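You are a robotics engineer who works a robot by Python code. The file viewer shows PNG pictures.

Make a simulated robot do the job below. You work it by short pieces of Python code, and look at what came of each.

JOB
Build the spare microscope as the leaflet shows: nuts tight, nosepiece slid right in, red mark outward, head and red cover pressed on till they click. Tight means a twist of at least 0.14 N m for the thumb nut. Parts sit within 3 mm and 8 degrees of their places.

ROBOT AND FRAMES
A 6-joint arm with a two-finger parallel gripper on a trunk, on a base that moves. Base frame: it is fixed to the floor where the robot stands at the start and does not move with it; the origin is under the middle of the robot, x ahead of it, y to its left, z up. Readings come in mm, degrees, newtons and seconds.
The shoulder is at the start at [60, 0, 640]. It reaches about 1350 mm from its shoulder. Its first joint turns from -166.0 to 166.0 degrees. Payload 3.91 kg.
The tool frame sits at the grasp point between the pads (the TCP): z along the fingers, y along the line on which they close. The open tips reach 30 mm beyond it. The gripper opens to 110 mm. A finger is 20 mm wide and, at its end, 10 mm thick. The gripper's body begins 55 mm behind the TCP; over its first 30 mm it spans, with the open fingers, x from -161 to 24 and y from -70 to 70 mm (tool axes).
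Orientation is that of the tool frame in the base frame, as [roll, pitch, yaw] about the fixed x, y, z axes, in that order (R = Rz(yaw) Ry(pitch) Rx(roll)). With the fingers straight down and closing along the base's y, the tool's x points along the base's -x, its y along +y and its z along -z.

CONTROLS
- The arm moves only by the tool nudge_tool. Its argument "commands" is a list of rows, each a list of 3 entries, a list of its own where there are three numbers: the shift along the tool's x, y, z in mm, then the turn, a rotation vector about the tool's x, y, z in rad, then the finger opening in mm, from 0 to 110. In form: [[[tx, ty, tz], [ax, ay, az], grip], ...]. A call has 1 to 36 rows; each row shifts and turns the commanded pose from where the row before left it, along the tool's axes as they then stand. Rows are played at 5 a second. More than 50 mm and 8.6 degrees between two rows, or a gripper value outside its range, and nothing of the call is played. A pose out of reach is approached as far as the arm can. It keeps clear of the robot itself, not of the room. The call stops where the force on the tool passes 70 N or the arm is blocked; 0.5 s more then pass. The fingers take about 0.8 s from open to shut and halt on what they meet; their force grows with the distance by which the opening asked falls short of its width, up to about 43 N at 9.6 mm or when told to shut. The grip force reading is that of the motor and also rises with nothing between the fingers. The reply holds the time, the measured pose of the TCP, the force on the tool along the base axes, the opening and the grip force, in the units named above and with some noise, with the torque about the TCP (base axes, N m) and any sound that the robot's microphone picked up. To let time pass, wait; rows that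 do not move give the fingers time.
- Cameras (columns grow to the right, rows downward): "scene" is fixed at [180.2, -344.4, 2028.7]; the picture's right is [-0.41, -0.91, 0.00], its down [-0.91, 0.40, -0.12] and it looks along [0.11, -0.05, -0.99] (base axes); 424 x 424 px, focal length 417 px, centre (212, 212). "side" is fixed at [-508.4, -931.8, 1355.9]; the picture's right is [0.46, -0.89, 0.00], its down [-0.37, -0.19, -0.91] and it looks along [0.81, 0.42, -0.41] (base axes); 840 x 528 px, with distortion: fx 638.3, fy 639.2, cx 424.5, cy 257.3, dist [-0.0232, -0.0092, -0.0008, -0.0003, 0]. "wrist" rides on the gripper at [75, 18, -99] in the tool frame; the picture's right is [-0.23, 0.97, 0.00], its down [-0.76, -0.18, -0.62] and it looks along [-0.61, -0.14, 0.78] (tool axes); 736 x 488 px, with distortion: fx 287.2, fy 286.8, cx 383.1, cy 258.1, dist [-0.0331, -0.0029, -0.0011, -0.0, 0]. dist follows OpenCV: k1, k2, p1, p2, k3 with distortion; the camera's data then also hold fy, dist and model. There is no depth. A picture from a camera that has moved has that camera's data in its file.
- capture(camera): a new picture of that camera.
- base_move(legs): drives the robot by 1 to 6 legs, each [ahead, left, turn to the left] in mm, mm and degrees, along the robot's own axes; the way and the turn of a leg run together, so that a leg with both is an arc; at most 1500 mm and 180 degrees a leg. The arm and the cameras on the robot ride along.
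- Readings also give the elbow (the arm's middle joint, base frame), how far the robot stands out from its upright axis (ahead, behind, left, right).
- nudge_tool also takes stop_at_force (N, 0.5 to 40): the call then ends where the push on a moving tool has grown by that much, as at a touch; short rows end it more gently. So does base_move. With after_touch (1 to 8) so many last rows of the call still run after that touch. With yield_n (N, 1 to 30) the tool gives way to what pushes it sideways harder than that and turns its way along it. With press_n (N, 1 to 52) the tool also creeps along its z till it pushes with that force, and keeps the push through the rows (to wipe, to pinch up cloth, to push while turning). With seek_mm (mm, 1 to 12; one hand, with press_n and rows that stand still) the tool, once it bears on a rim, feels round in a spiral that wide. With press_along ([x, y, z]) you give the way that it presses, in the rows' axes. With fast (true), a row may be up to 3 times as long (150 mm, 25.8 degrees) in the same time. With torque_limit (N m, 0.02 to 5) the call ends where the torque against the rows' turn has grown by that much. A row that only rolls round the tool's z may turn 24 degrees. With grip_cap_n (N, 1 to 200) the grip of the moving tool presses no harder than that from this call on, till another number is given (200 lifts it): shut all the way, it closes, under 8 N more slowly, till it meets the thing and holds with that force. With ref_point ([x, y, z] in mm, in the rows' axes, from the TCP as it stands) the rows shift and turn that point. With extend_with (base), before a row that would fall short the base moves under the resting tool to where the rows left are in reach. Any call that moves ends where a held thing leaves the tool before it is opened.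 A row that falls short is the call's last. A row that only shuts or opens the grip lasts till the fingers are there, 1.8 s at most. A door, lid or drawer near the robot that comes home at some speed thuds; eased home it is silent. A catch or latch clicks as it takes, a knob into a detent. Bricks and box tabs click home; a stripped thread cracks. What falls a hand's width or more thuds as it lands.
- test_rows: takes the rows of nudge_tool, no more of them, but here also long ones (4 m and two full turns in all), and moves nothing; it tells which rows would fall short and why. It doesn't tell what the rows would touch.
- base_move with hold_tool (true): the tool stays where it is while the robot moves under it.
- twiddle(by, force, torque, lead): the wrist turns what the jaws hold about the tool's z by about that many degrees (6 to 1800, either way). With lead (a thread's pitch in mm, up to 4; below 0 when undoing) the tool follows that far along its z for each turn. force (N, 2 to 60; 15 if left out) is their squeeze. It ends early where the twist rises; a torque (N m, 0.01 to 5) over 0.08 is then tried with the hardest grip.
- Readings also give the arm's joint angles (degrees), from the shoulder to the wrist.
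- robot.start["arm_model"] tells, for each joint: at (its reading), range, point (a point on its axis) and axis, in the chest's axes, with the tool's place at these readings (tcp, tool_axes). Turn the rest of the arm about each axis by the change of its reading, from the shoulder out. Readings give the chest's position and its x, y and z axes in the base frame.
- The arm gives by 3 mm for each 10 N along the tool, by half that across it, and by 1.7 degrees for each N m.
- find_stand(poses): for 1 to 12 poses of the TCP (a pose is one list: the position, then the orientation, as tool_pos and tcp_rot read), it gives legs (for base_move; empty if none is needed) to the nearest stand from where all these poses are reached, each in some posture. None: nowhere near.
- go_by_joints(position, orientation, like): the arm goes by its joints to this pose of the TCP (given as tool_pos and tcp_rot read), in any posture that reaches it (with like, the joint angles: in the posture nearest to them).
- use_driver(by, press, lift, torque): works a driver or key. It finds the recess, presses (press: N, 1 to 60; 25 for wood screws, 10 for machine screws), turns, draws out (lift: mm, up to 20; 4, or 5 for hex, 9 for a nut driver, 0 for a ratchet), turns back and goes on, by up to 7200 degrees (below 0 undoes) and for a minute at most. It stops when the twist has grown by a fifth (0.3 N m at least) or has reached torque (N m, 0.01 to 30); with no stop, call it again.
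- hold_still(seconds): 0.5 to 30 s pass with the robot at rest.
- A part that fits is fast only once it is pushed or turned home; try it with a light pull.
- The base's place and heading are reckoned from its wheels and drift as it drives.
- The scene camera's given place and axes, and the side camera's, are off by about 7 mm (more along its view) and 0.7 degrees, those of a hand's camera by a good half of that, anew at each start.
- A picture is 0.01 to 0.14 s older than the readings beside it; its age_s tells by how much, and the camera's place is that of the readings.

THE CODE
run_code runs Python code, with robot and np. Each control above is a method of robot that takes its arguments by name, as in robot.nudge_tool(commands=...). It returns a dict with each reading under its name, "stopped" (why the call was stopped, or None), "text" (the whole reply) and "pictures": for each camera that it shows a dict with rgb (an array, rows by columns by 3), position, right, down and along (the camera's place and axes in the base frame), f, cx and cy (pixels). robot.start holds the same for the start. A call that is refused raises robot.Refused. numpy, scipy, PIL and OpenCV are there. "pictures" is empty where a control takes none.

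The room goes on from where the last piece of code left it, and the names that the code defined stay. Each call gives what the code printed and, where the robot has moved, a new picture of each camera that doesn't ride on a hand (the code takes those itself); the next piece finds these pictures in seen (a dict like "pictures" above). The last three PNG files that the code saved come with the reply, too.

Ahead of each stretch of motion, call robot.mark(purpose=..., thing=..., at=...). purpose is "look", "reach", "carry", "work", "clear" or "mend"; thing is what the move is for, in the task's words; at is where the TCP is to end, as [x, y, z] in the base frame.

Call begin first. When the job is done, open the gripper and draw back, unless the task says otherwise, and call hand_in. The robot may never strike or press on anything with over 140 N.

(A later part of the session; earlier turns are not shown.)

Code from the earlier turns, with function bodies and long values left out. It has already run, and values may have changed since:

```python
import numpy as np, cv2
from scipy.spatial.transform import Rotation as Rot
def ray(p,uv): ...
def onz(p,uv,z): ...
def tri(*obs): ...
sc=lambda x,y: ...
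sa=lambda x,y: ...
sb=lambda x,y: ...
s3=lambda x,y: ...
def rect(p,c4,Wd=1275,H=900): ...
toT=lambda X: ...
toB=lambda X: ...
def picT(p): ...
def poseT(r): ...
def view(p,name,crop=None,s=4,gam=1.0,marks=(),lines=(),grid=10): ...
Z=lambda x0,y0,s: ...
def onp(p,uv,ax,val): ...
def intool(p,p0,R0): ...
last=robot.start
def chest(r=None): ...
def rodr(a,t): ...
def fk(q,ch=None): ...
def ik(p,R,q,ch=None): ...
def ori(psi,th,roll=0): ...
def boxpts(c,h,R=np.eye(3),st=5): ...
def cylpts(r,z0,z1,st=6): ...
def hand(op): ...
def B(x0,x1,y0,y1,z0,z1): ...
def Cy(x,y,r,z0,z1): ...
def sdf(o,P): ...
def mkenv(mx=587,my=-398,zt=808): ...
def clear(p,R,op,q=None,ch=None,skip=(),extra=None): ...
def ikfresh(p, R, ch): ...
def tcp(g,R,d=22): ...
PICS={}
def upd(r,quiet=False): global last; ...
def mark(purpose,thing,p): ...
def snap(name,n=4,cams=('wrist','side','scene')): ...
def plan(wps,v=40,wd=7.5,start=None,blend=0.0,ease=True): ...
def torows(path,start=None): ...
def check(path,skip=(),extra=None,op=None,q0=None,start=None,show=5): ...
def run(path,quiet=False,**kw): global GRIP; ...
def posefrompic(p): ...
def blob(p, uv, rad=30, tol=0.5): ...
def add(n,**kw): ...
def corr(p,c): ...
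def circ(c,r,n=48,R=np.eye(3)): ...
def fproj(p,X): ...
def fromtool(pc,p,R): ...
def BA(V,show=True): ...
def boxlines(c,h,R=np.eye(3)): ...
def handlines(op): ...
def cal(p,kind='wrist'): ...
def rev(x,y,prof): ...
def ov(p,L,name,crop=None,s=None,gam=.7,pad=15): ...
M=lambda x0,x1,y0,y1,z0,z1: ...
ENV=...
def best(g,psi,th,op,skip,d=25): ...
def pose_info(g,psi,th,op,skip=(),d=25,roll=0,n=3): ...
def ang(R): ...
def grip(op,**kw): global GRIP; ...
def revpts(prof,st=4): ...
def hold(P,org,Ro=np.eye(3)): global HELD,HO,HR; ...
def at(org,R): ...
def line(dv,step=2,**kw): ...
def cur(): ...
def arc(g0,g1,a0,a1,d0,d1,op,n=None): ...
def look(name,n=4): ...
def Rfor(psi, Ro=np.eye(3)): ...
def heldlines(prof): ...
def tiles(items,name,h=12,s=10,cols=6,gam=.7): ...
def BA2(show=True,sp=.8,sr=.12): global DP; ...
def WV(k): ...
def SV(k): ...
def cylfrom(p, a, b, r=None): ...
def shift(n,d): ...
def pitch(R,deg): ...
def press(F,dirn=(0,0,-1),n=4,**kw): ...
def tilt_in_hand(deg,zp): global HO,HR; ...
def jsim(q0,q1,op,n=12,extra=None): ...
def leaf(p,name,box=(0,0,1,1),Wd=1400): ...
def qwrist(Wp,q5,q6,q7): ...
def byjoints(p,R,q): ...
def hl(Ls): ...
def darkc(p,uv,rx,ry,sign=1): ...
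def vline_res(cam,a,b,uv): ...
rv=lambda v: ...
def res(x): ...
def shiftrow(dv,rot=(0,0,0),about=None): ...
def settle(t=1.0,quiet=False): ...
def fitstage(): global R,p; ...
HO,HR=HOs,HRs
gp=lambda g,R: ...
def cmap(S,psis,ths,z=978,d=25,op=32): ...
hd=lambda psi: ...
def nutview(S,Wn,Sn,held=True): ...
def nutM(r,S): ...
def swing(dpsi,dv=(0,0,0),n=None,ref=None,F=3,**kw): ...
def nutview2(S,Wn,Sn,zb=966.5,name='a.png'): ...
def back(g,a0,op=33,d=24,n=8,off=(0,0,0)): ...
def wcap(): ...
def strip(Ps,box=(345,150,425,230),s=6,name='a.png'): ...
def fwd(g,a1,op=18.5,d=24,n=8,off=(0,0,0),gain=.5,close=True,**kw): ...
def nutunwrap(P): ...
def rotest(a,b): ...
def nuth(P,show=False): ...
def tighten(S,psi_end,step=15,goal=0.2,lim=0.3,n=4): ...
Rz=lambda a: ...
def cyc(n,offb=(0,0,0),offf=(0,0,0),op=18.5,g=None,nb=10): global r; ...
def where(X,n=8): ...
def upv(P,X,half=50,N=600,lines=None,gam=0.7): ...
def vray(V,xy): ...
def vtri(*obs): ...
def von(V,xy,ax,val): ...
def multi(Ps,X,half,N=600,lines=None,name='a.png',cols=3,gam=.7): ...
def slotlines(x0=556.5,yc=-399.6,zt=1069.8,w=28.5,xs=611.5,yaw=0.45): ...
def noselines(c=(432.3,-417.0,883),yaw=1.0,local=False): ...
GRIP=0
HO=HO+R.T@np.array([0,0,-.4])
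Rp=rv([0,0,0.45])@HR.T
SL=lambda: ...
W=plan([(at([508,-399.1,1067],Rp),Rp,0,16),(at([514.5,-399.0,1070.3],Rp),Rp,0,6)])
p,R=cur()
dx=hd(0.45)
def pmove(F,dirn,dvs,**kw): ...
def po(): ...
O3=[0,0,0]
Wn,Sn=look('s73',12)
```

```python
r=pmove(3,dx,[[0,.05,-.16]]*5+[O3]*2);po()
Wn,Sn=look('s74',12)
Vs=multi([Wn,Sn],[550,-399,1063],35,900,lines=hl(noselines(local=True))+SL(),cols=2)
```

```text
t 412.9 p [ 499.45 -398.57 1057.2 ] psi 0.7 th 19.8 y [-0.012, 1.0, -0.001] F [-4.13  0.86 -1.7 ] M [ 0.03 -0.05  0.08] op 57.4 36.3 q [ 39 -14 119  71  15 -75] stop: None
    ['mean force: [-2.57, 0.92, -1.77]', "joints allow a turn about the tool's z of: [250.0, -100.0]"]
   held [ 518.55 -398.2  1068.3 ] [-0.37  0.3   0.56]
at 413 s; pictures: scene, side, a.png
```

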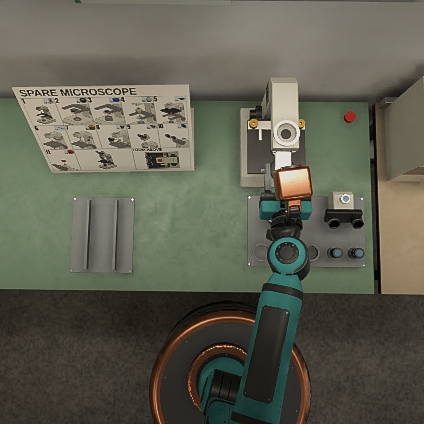

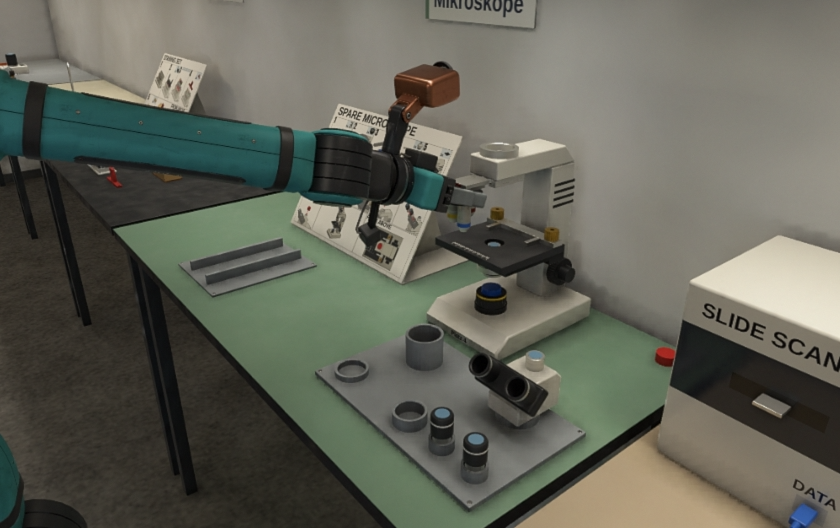

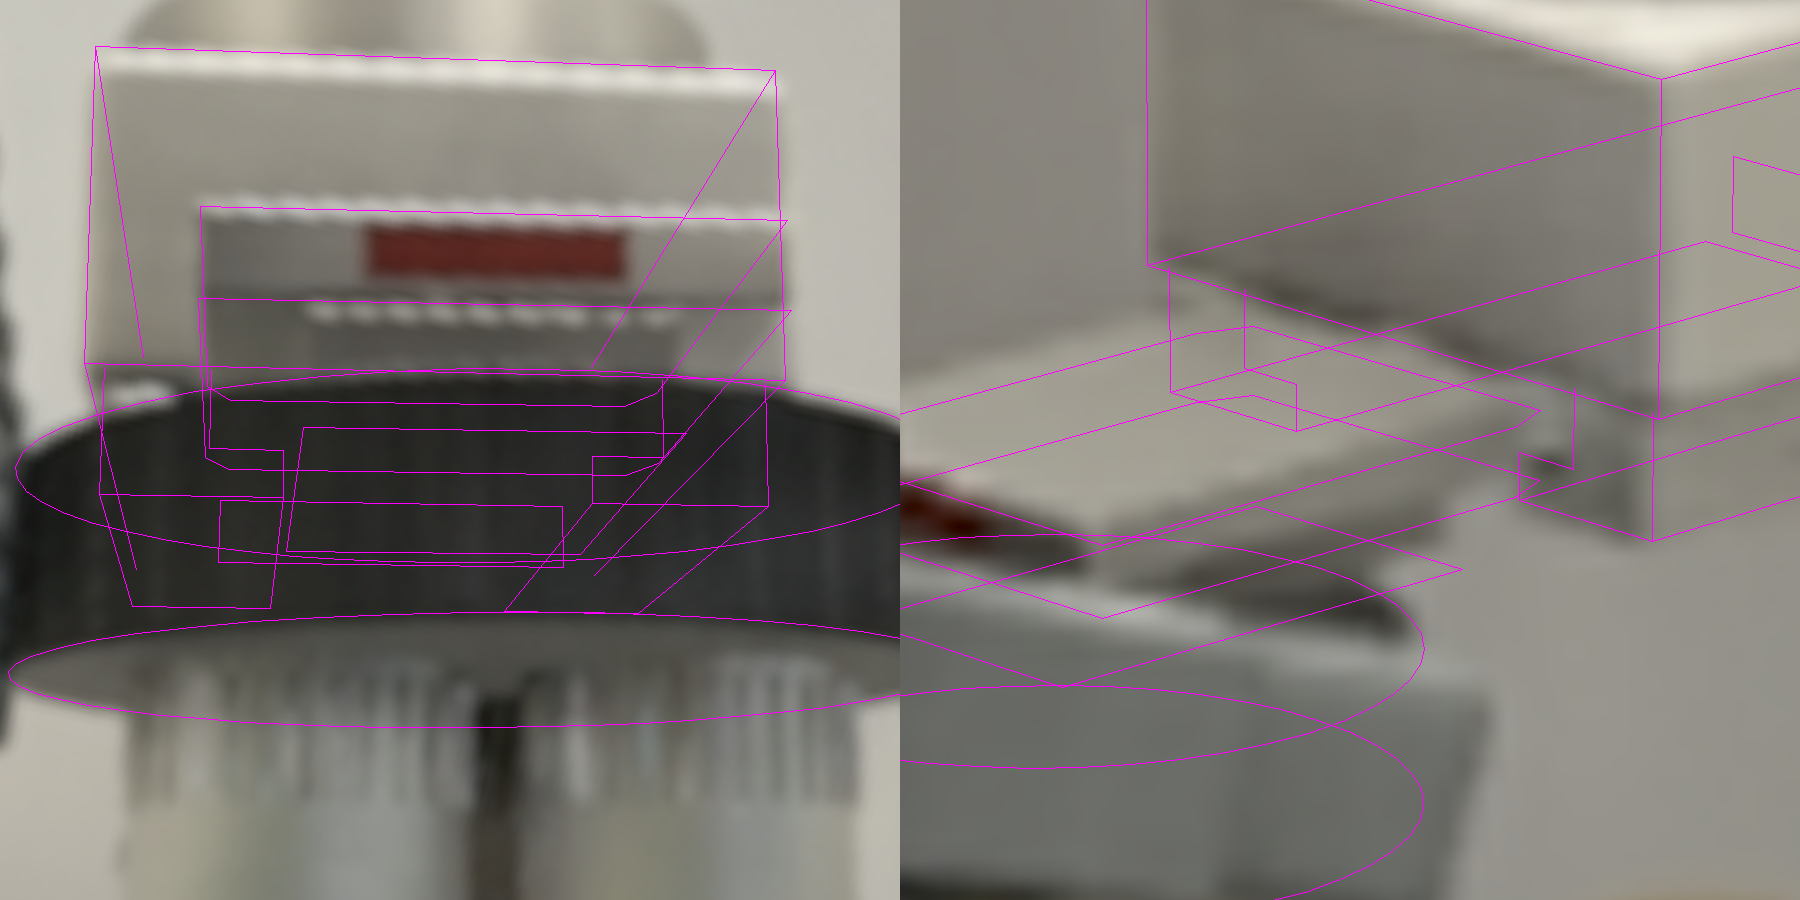

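```python
def pmove(F,dirn,dvs,rots=None,ref=None,**kw):
    p,R=cur();rots=rots or []
    if ref is not None: kw['ref_point']=list(map(float,ref))
    return upd(robot.nudge_tool(commands=[[(R.T@np.array(d,float)).tolist(),(R.T@np.radians(rots[i])).tolist() if i<len(rots) else [0,0,0],GRIP] for i,d in enumerate(dvs)],press_n=F,press_along=(R.T@np.array(dirn,float)).tolist(),**kw))
tip=HO+HR@np.array([37.5,0,-3])
r=pmove(4,dx,[O3]+[[0,0,-.14]]*5+[O3]*2,rots=[[.2,-.1,0],[.15,-.1,0]],ref=tip);po()
Wn,Sn=look('s75',12)
Vs=multi([Wn,Sn],[550,-399,1063],35,900,lines=hl(noselines(local=True))+SL(),cols=2)
```

```text
t 414.7 p [ 499.42 -398.25 1056.8 ] psi 0.6 th 19.6 y [-0.008, 1.0, 0.006] F [-4.59 -0.77 -2.1 ] M [ 0.02 -0.01  0.08] op 57.4 36.6 q [ 39 -14 119  72  15 -76] stop: None
    ['mean force: [-3.74, 1.95, -1.77]', "joints allow a turn about the tool's z of: [250.0, -100.0]"]
   held [ 518.48 -398.06 1067.97] [0.03 0.1  0.29]
at 415 s; pictures: scene, side, a.png
```

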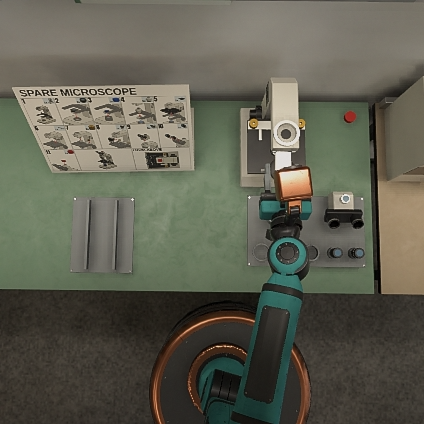

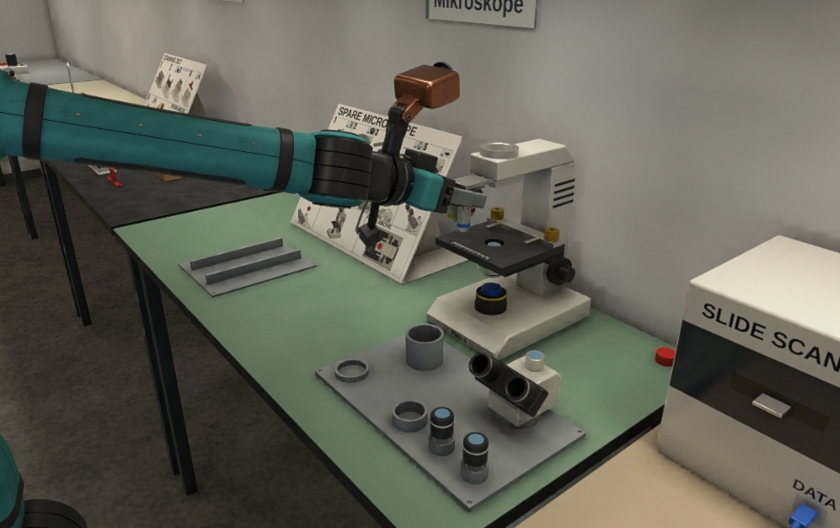

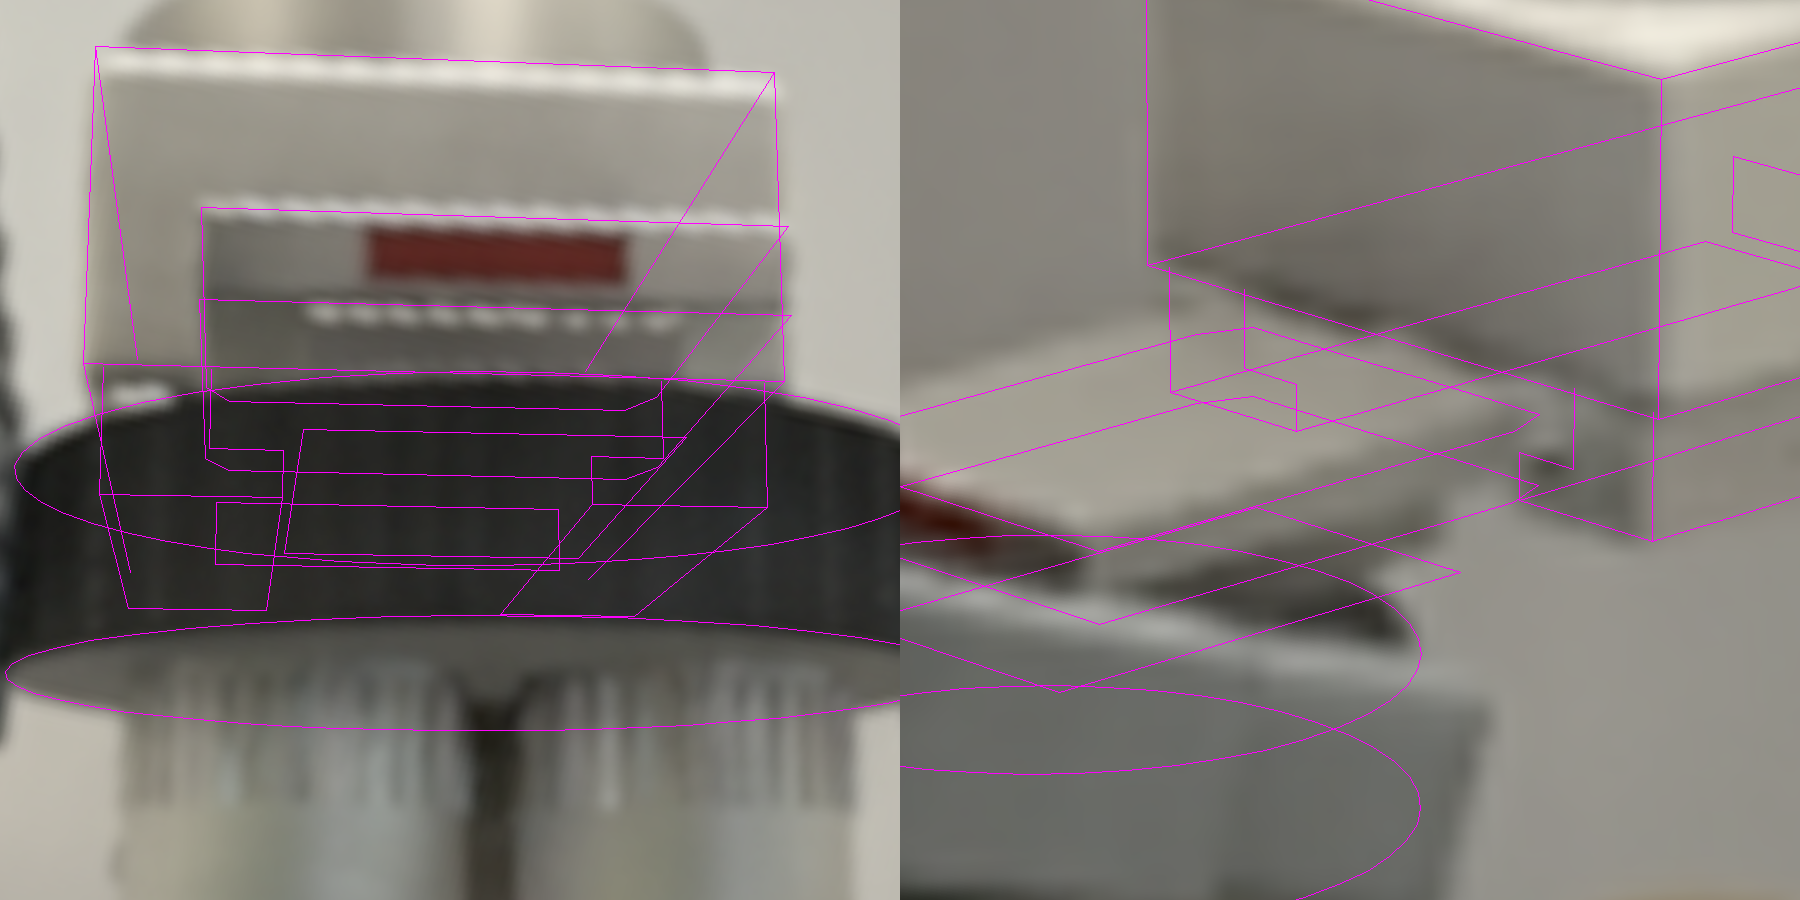

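```python
r=pmove(3,dx,[[0,-.22,.03]]*5+[O3]*2);po()
Wn,Sn=look('s76',12)
Vs=multi([Wn,Sn],[550,-399,1063],35,900,lines=hl(noselines(local=True))+SL(),cols=2)
```

```text
t 416.5 p [ 502.79 -397.93 1057.3 ] psi 0.6 th 19.7 y [-0.008, 1.0, 0.006] F [ 0.05  0.13 -2.4 ] M [-0.02  0.04  0.02] op 57.4 36.3 q [ 39 -13 119  72  15 -76] stop: None
    ['mean force: [0.09, 0.63, -2.29]', "joints allow a turn about the tool's z of: [250.0, -100.0]"]
   held [ 521.87 -397.73 1068.43] [0.04 0.2  0.29]
at 416 s; pictures: scene, side, a.png
```

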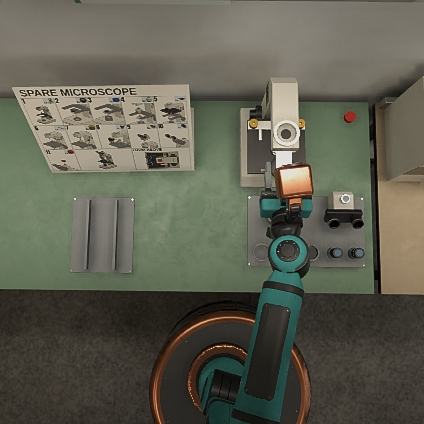

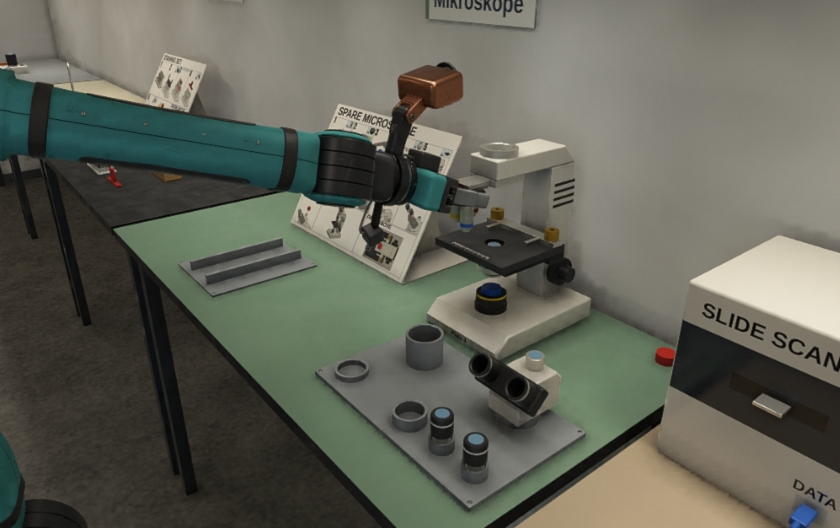

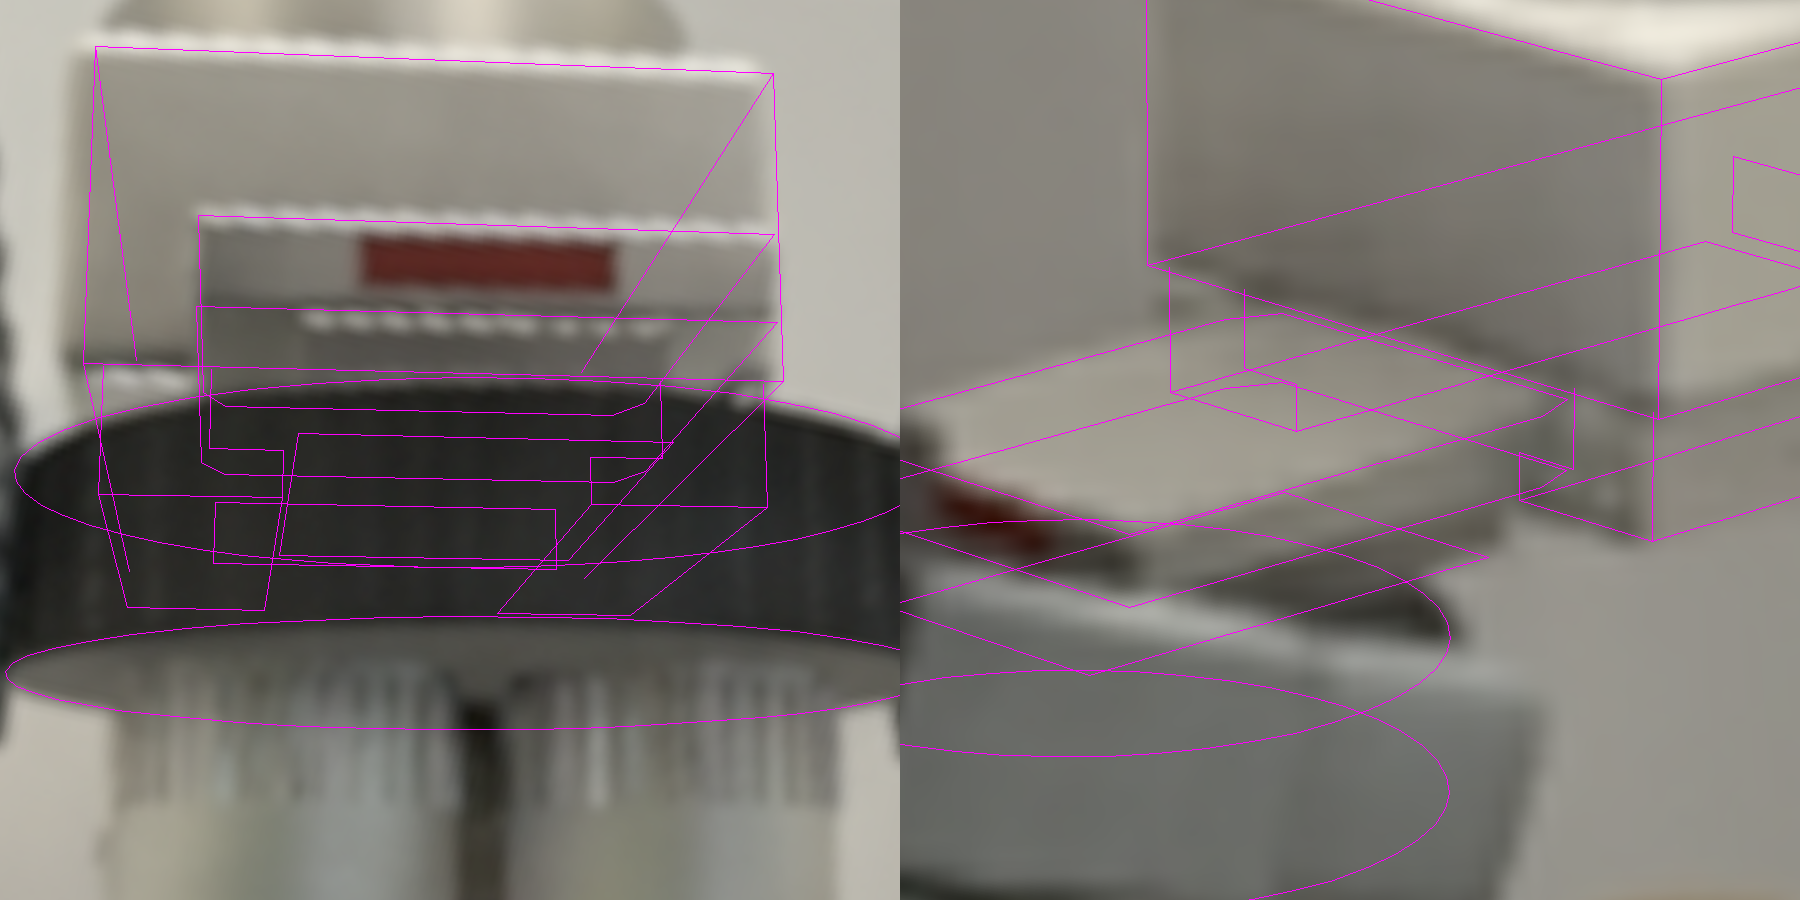

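```python
def mF(r):
    for l in r['text'].split('\n'):
        if l.startswith('mean force'): return np.array(toT(eval(l.split(':')[1])))
    return np.array(toT(r['ft_force']))
for k in range(4):
    F=np.array(toT(last['ft_force']))+[0,0,2.3];corr=np.clip(F*.1,-.6,.6)*[0,1,1]*(np.abs(F)>1.3)
    r=pmove(4,dx,[dx*(0.8 if k==0 else 1.5)+corr/6]*6);o=po();F=np.array(toT(r['ft_force']))
    if F[0]<-3.5 or np.abs(F).max()>9 or o[0]>560: break
Wn,Sn=look('s77',12)
Vs=multi([Wn,Sn],[560,-399,1063],45,900,lines=hl(noselines(local=True))+SL(),cols=2)
```

```text
t 418.0 p [ 514.79 -398.94 1057.8 ] psi 0.6 th 19.7 y [-0.008, 1.0, 0.006] F [ 0.15  1.61 -2.6 ] M [-0.05  0.04  0.07] op 57.4 36.4 q [ 39 -12 118  72  15 -76] stop: None
    ["joints allow a turn about the tool's z of: [250.0, -100.0]"]
   held [ 533.87 -398.74 1068.93] [0.04 0.2  0.29]
t 419.6 p [ 529.53 -398.49 1057.1 ] psi 0.5 th 19.7 y [-0.006, 1.0, 0.006] F [-1.29  1.39 -1.5 ] M [-0.05  0.02  0.05] op 57.4 36.6 q [ 38 -11 117  73  14 -77] stop: None
    ["joints allow a turn about the tool's z of: [250.0, -100.0]"]
   held [ 548.61 -398.32 1068.23] [0.  0.2 0.2]
t 421.2 p [ 544.09 -399.33 1057.3 ] psi 0.7 th 19.6 y [-0.009, 1.0, 0.006] F [-1.76  2.17 -2.2 ] M [-0.07  0.04  0.12] op 57.4 36.3 q [ 38 -10 115  73  14 -77] stop: None
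    ["joints allow a turn about the tool's z of: [250.0, -100.0]"]
   held [ 563.15 -399.1  1068.47] [0.03 0.1  0.39]
Traceback (most recent call last):
  File "code138", line 9, in <module>
    Wn,Sn=look('s77',12)
          ~~~~^^^^^^^^^^
  File "code26", line 14, in look
    return cal(d['wrist']),cal(d['side'],'side')
           ~~~^^^^^^^^^^^^
  File "code16", line 3, in cal
    def cal(p,kind='wrist'): return corr(p,{'wrist':CAL[:6],'side':CAL[6:12],'scene':CAL[12:18]}[kind])
                                    ~~~~^^^^^^^^^^^^^^^^^^^^^^^^^^^^^^^^^^^^^^^^^^^^^^^^^^^^^^^^^^^^^^^
TypeError: 'numpy.ndarray' object is not callable
at 421 s; pictures: scene, side
```

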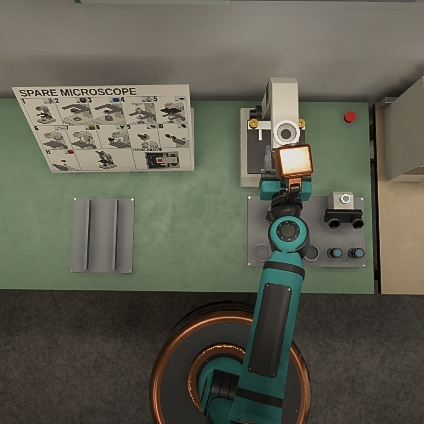

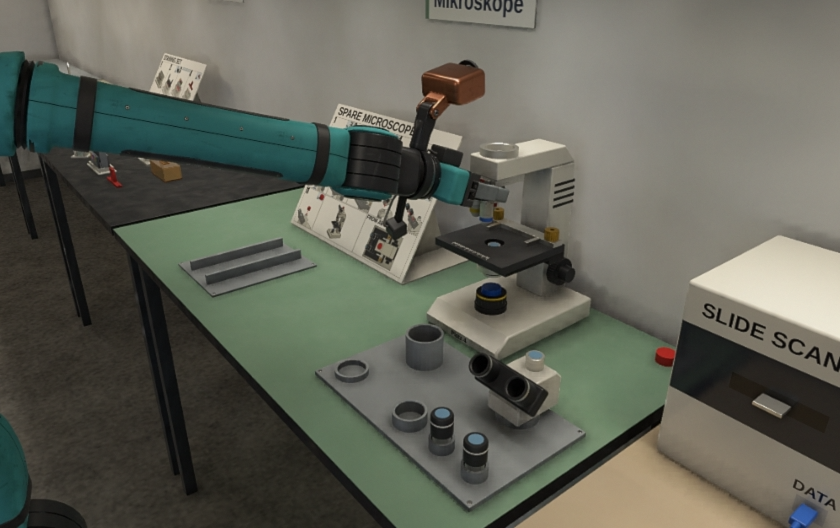

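```python
import linecache,ast
def restore(name):
    src=None
    for i in range(1,400):
        txt=''.join(linecache.getlines('code%d'%i))
        if 'def %s('%name in txt:
            try:
                for nd in ast.parse(txt).body:
                    if isinstance(nd,ast.FunctionDef) and nd.name==name: src=ast.get_source_segment(txt,nd)
            except SyntaxError: pass
    print(src);return src
exec(restore('corr'),globals())
Wn,Sn=look('s77',12)
Vs=multi([Wn,Sn],[560,-399,1063],45,900,lines=hl(noselines(local=True))+SL(),cols=2)
```

```text
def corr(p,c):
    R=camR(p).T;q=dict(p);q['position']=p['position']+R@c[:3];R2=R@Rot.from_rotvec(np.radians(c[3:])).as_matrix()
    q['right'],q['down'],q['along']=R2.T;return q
at 421 s; pictures: a.png
```

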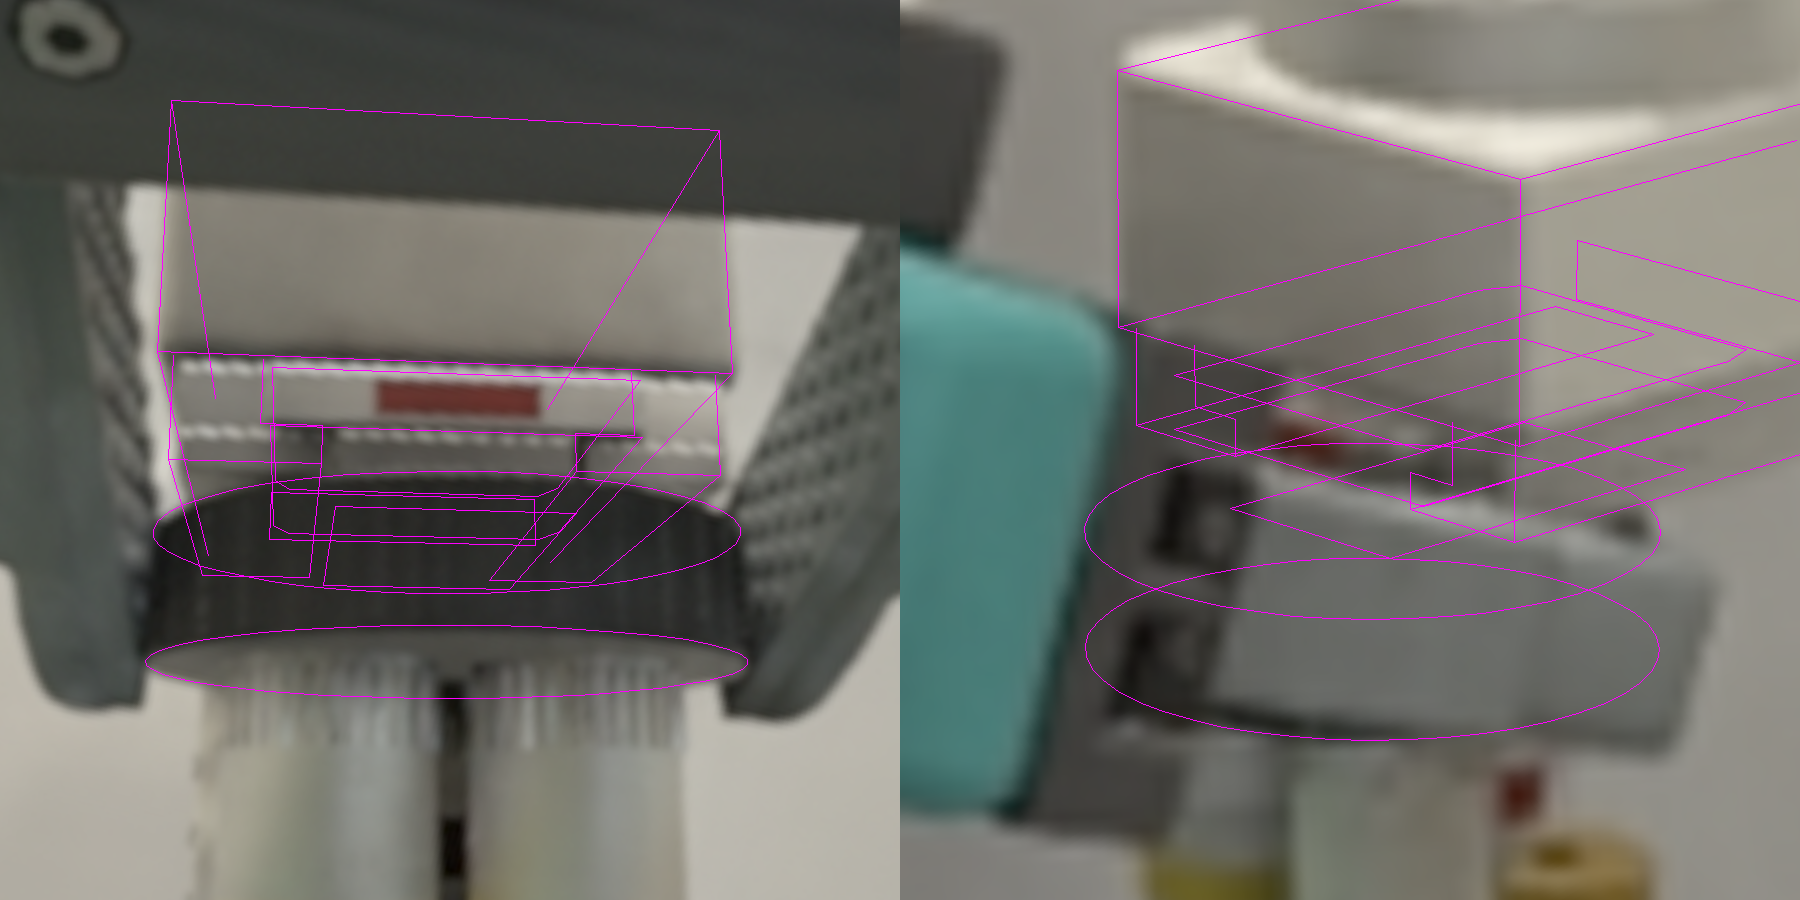

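```python
r=pmove(6,dx,[dx*.7+[0,.06,0]]*5+[O3]*6);o=po();print(mF(r))
Wn,Sn=look('s78',12)
Vs=multi([Wn,Sn],[560,-399,1063],45,900,lines=hl(noselines(local=True))+SL(),cols=2)
```

```text
t 423.6 p [ 552.95 -398.03 1057.3 ] psi 0.8 th 19.5 y [-0.011, 1.0, 0.008] F [-2.64 -2.41 -2.3 ] M [-0.01  0.04  0.09] op 57.4 36.3 q [ 38  -9 115  73  14 -77] stop: None
    ['mean force: [-2.52, -0.82, -2.24]', "joints allow a turn about the tool's z of: [250.0, -100.0]"]
   held [ 571.99 -397.79 1068.5 ] [ 0.1  -0.    0.48]
[-1.95 -1.79 -2.24]
at 424 s; pictures: scene, side, a.png
```

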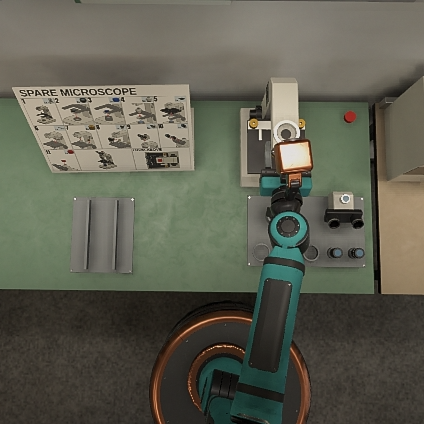

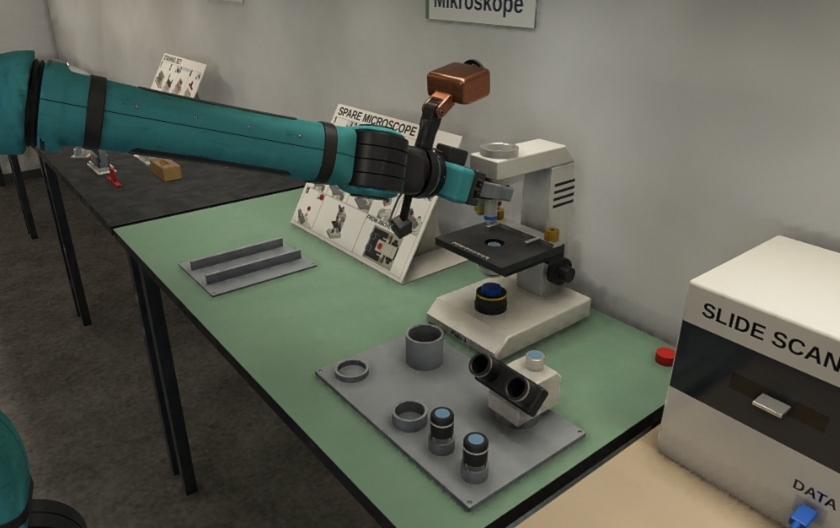

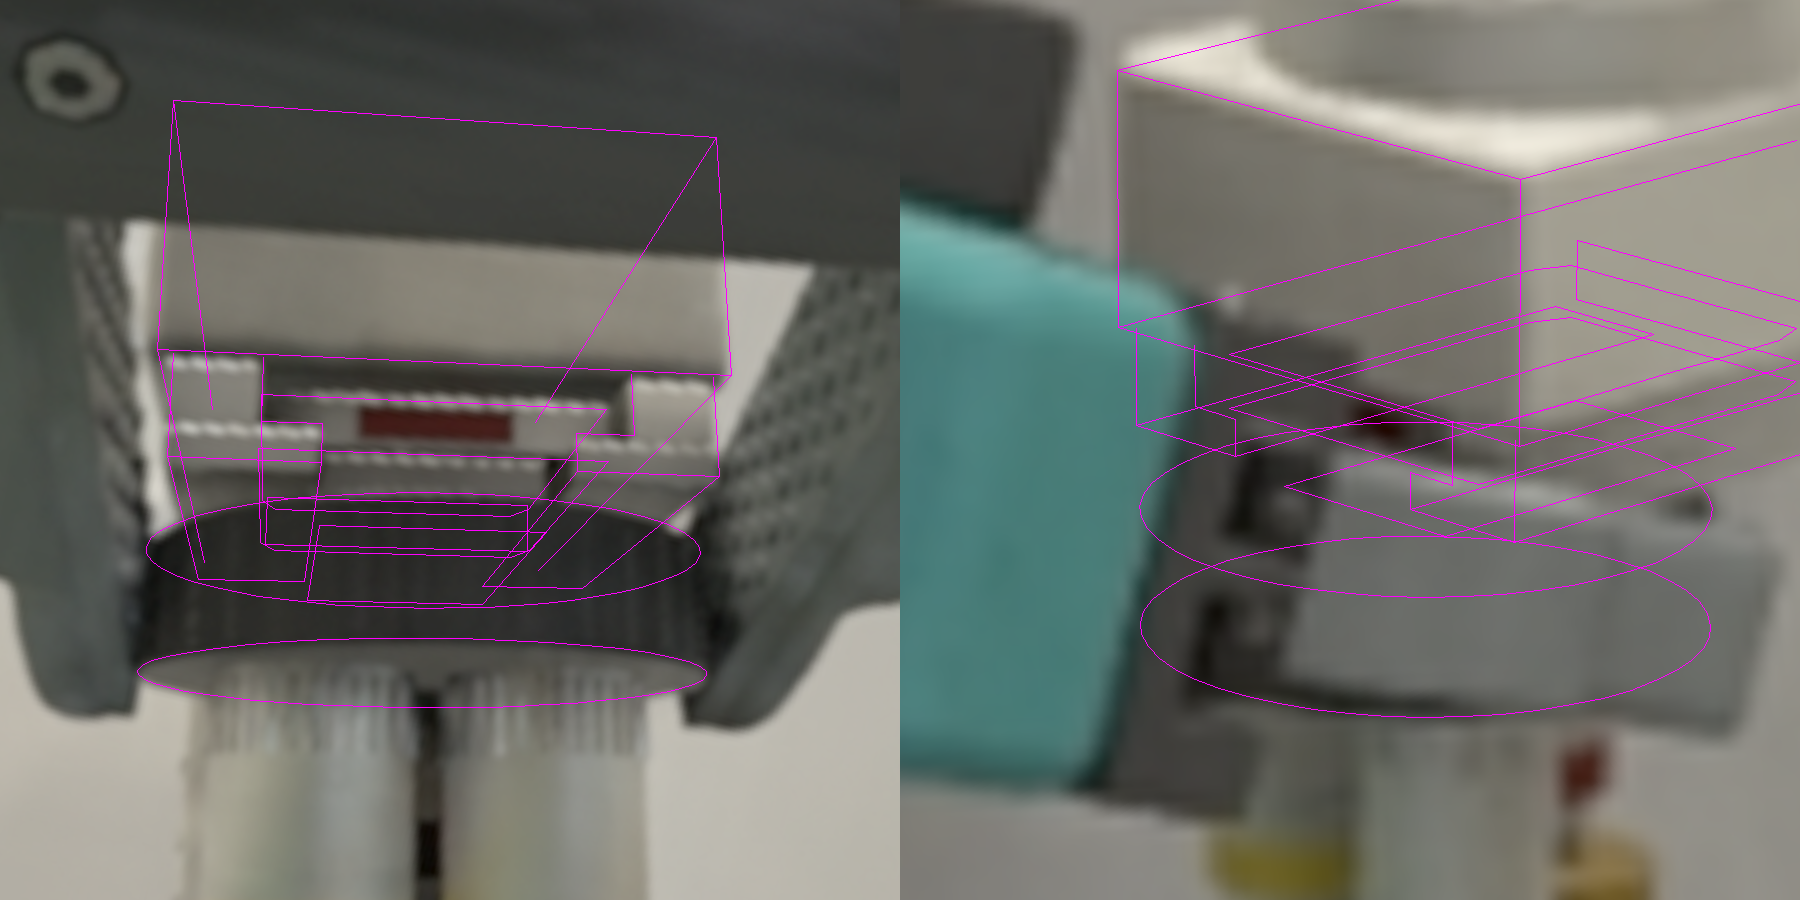

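```python
r=pmove(8,dx,[O3]*12);o=po();print(mF(r))
Wn,Sn=look('s79',12)
Vs=multi([Wn,Sn],[560,-399,1063],45,900,lines=hl(noselines(local=True))+SL(),cols=2)
```

```text
t 426.2 p [ 554.32 -398.4  1057.9 ] psi 0.9 th 19.4 y [-0.013, 1.0, 0.008] F [-7.88 -3.7  -2.  ] M [ 0.03 -0.01  0.07] op 57.4 36.2 q [ 38  -8 114  74  14 -77] stop: None
    ['mean force: [-5.87, 0.2, -2.19]', "joints allow a turn about the tool's z of: [250.0, -100.0]"]
   held [ 573.34 -398.12 1069.13] [ 0.1  -0.1   0.58]
[-5.42 -2.25 -2.19]
at 426 s; pictures: scene, side, a.png
```

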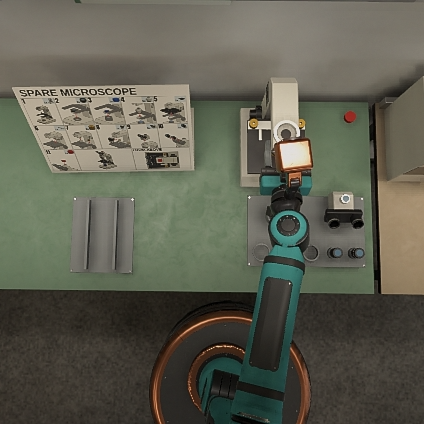

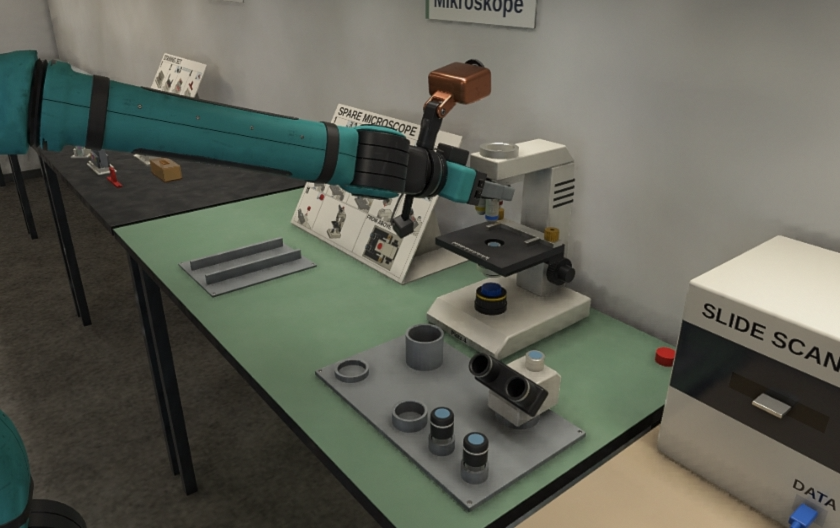

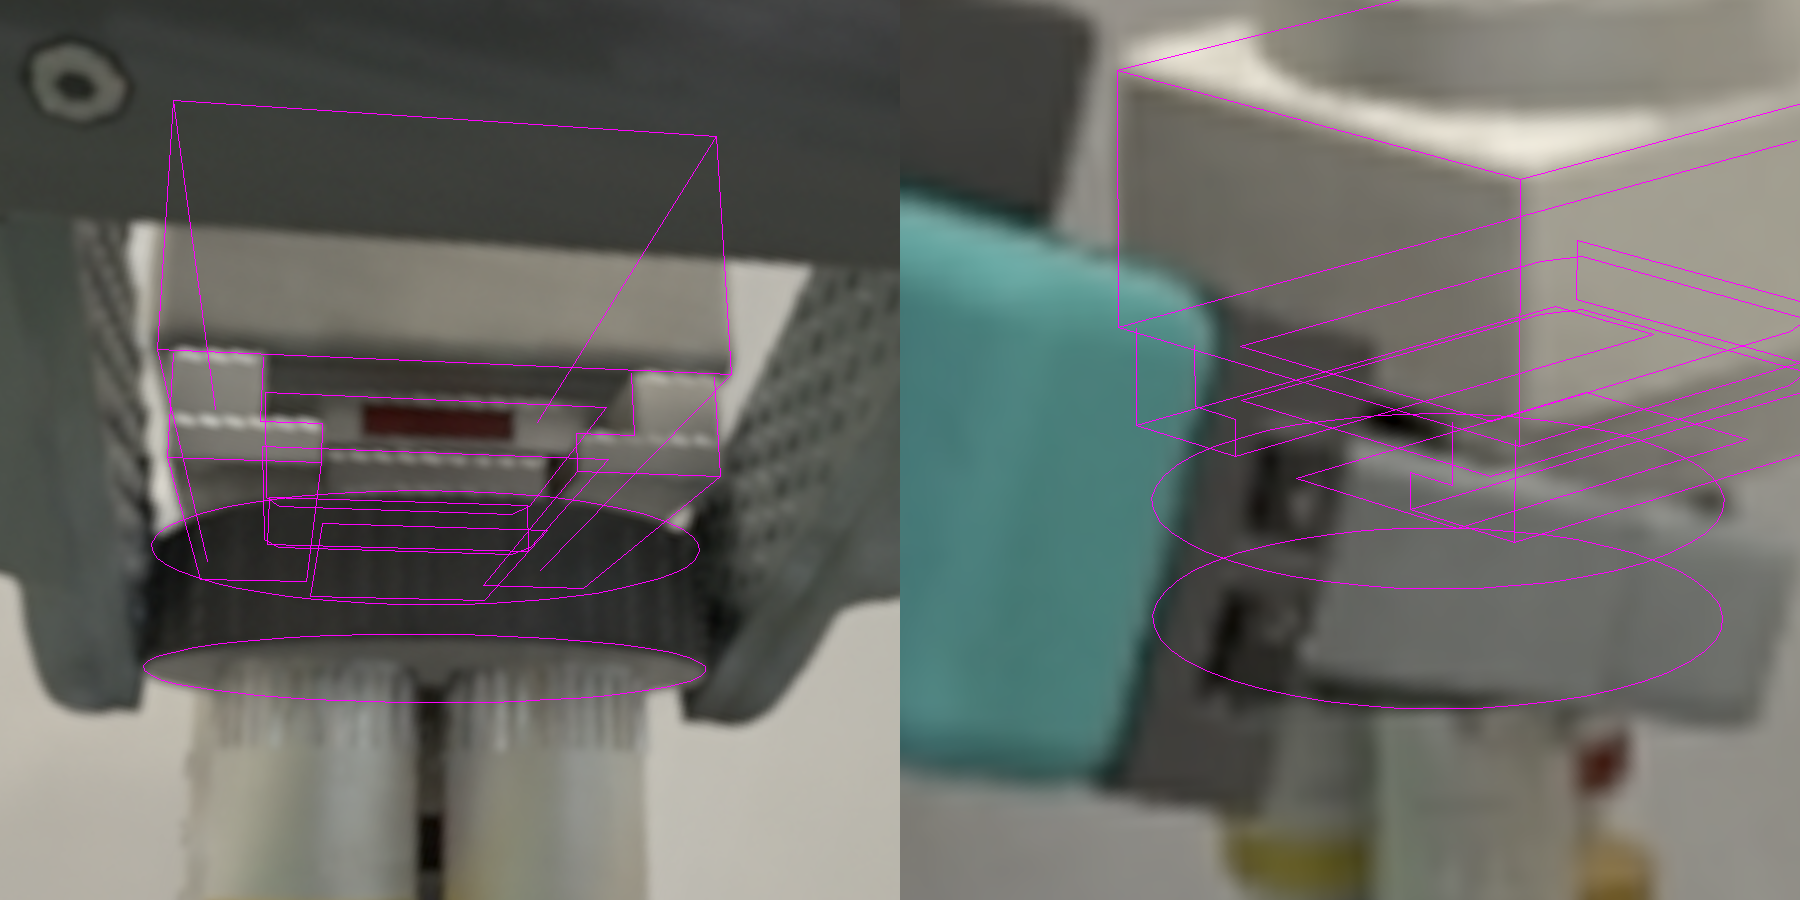

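```python
Vh=multi([WV('s4'),WV('s3'),WV('s24'),WV('s14'),Sn,cal(PICS['s79']['scene'],'scene')],[450,-597,860],75,640)
for k in ('head','headT','bino','tubeL','tubeR'): print(k,ENV[k][1],ENV[k][2])
where([450,-597,860],25);
```

```text
head [ 463.  -597.5  842. ] [34.  32.5 35.5]
headT [ 476.3 -597.   882.5] [13. 11.]
bino [ 436.5 -598.   862.5] [ 6.5 50.5 21. ]
tubeL [ 419.3 -564.7  877.5] [15 17]
tubeR [ 419.3 -630.5  877.5] [15 17]
(242, 's4', [311.0, 263.0], [301.0, -420.0, 931.0])
(250, 's68', [108.0, 261.0], [293.0, -403.0, 840.0])
(251, 's67', [110.0, 262.0], [293.0, -402.0, 840.0])
(251, 's69', [59.0, 166.0], [294.0, -404.0, 900.0])
(266, 's66', [71.0, 137.0], [280.0, -400.0, 918.0])
(293, 's11', [14.0, 272.0], [483.0, -307.0, 835.0])
(293, 's12', [13.0, 275.0], [484.0, -307.0, 834.0])
(293, 's13', [20.0, 287.0], [484.0, -308.0, 830.0])
(296, 's10', [13.0, 271.0], [483.0, -303.0, 836.0])
(298, 's3', [292.0, 169.0], [205.0, -488.0, 990.0])
(316, 's19', [66.0, 220.0], [448.0, -282.0, 847.0])
(322, 's24', [421.0, 172.0], [270.0, -332.0, 831.0])
(328, 's9', [96.0, 240.0], [436.0, -270.0, 845.0])
(335, 's14', [112.0, 233.0], [421.0, -263.0, 859.0])
(337, 's22', [96.0, 206.0], [422.0, -261.0, 866.0])
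(362, 's23', [421.0, 160.0], [245.0, -299.0, 838.0])
(374, 's26', [230.0, 96.0], [593.0, -259.0, 930.0])
(380, 's25', [233.0, 99.0], [593.0, -256.0, 948.0])
(399, 's27', [287.0, 69.0], [538.0, -218.0, 949.0])
(420, 's8', [180.0, 188.0], [333.0, -193.0, 874.0])
(449, 's2', [327.0, 190.0], [101.0, -520.0, 1132.0])
(455, 's57', [163.0, 149.0], [626.0, -193.0, 976.0])
(459, 's55', [184.0, 169.0], [631.0, -196.0, 994.0])
(476, 's50', [341.0, 265.0], [301.0, -146.0, 825.0])
(477, 's47', [275.0, 239.0], [669.0, -207.0, 1026.0])
at 426 s; pictures: a.png
```

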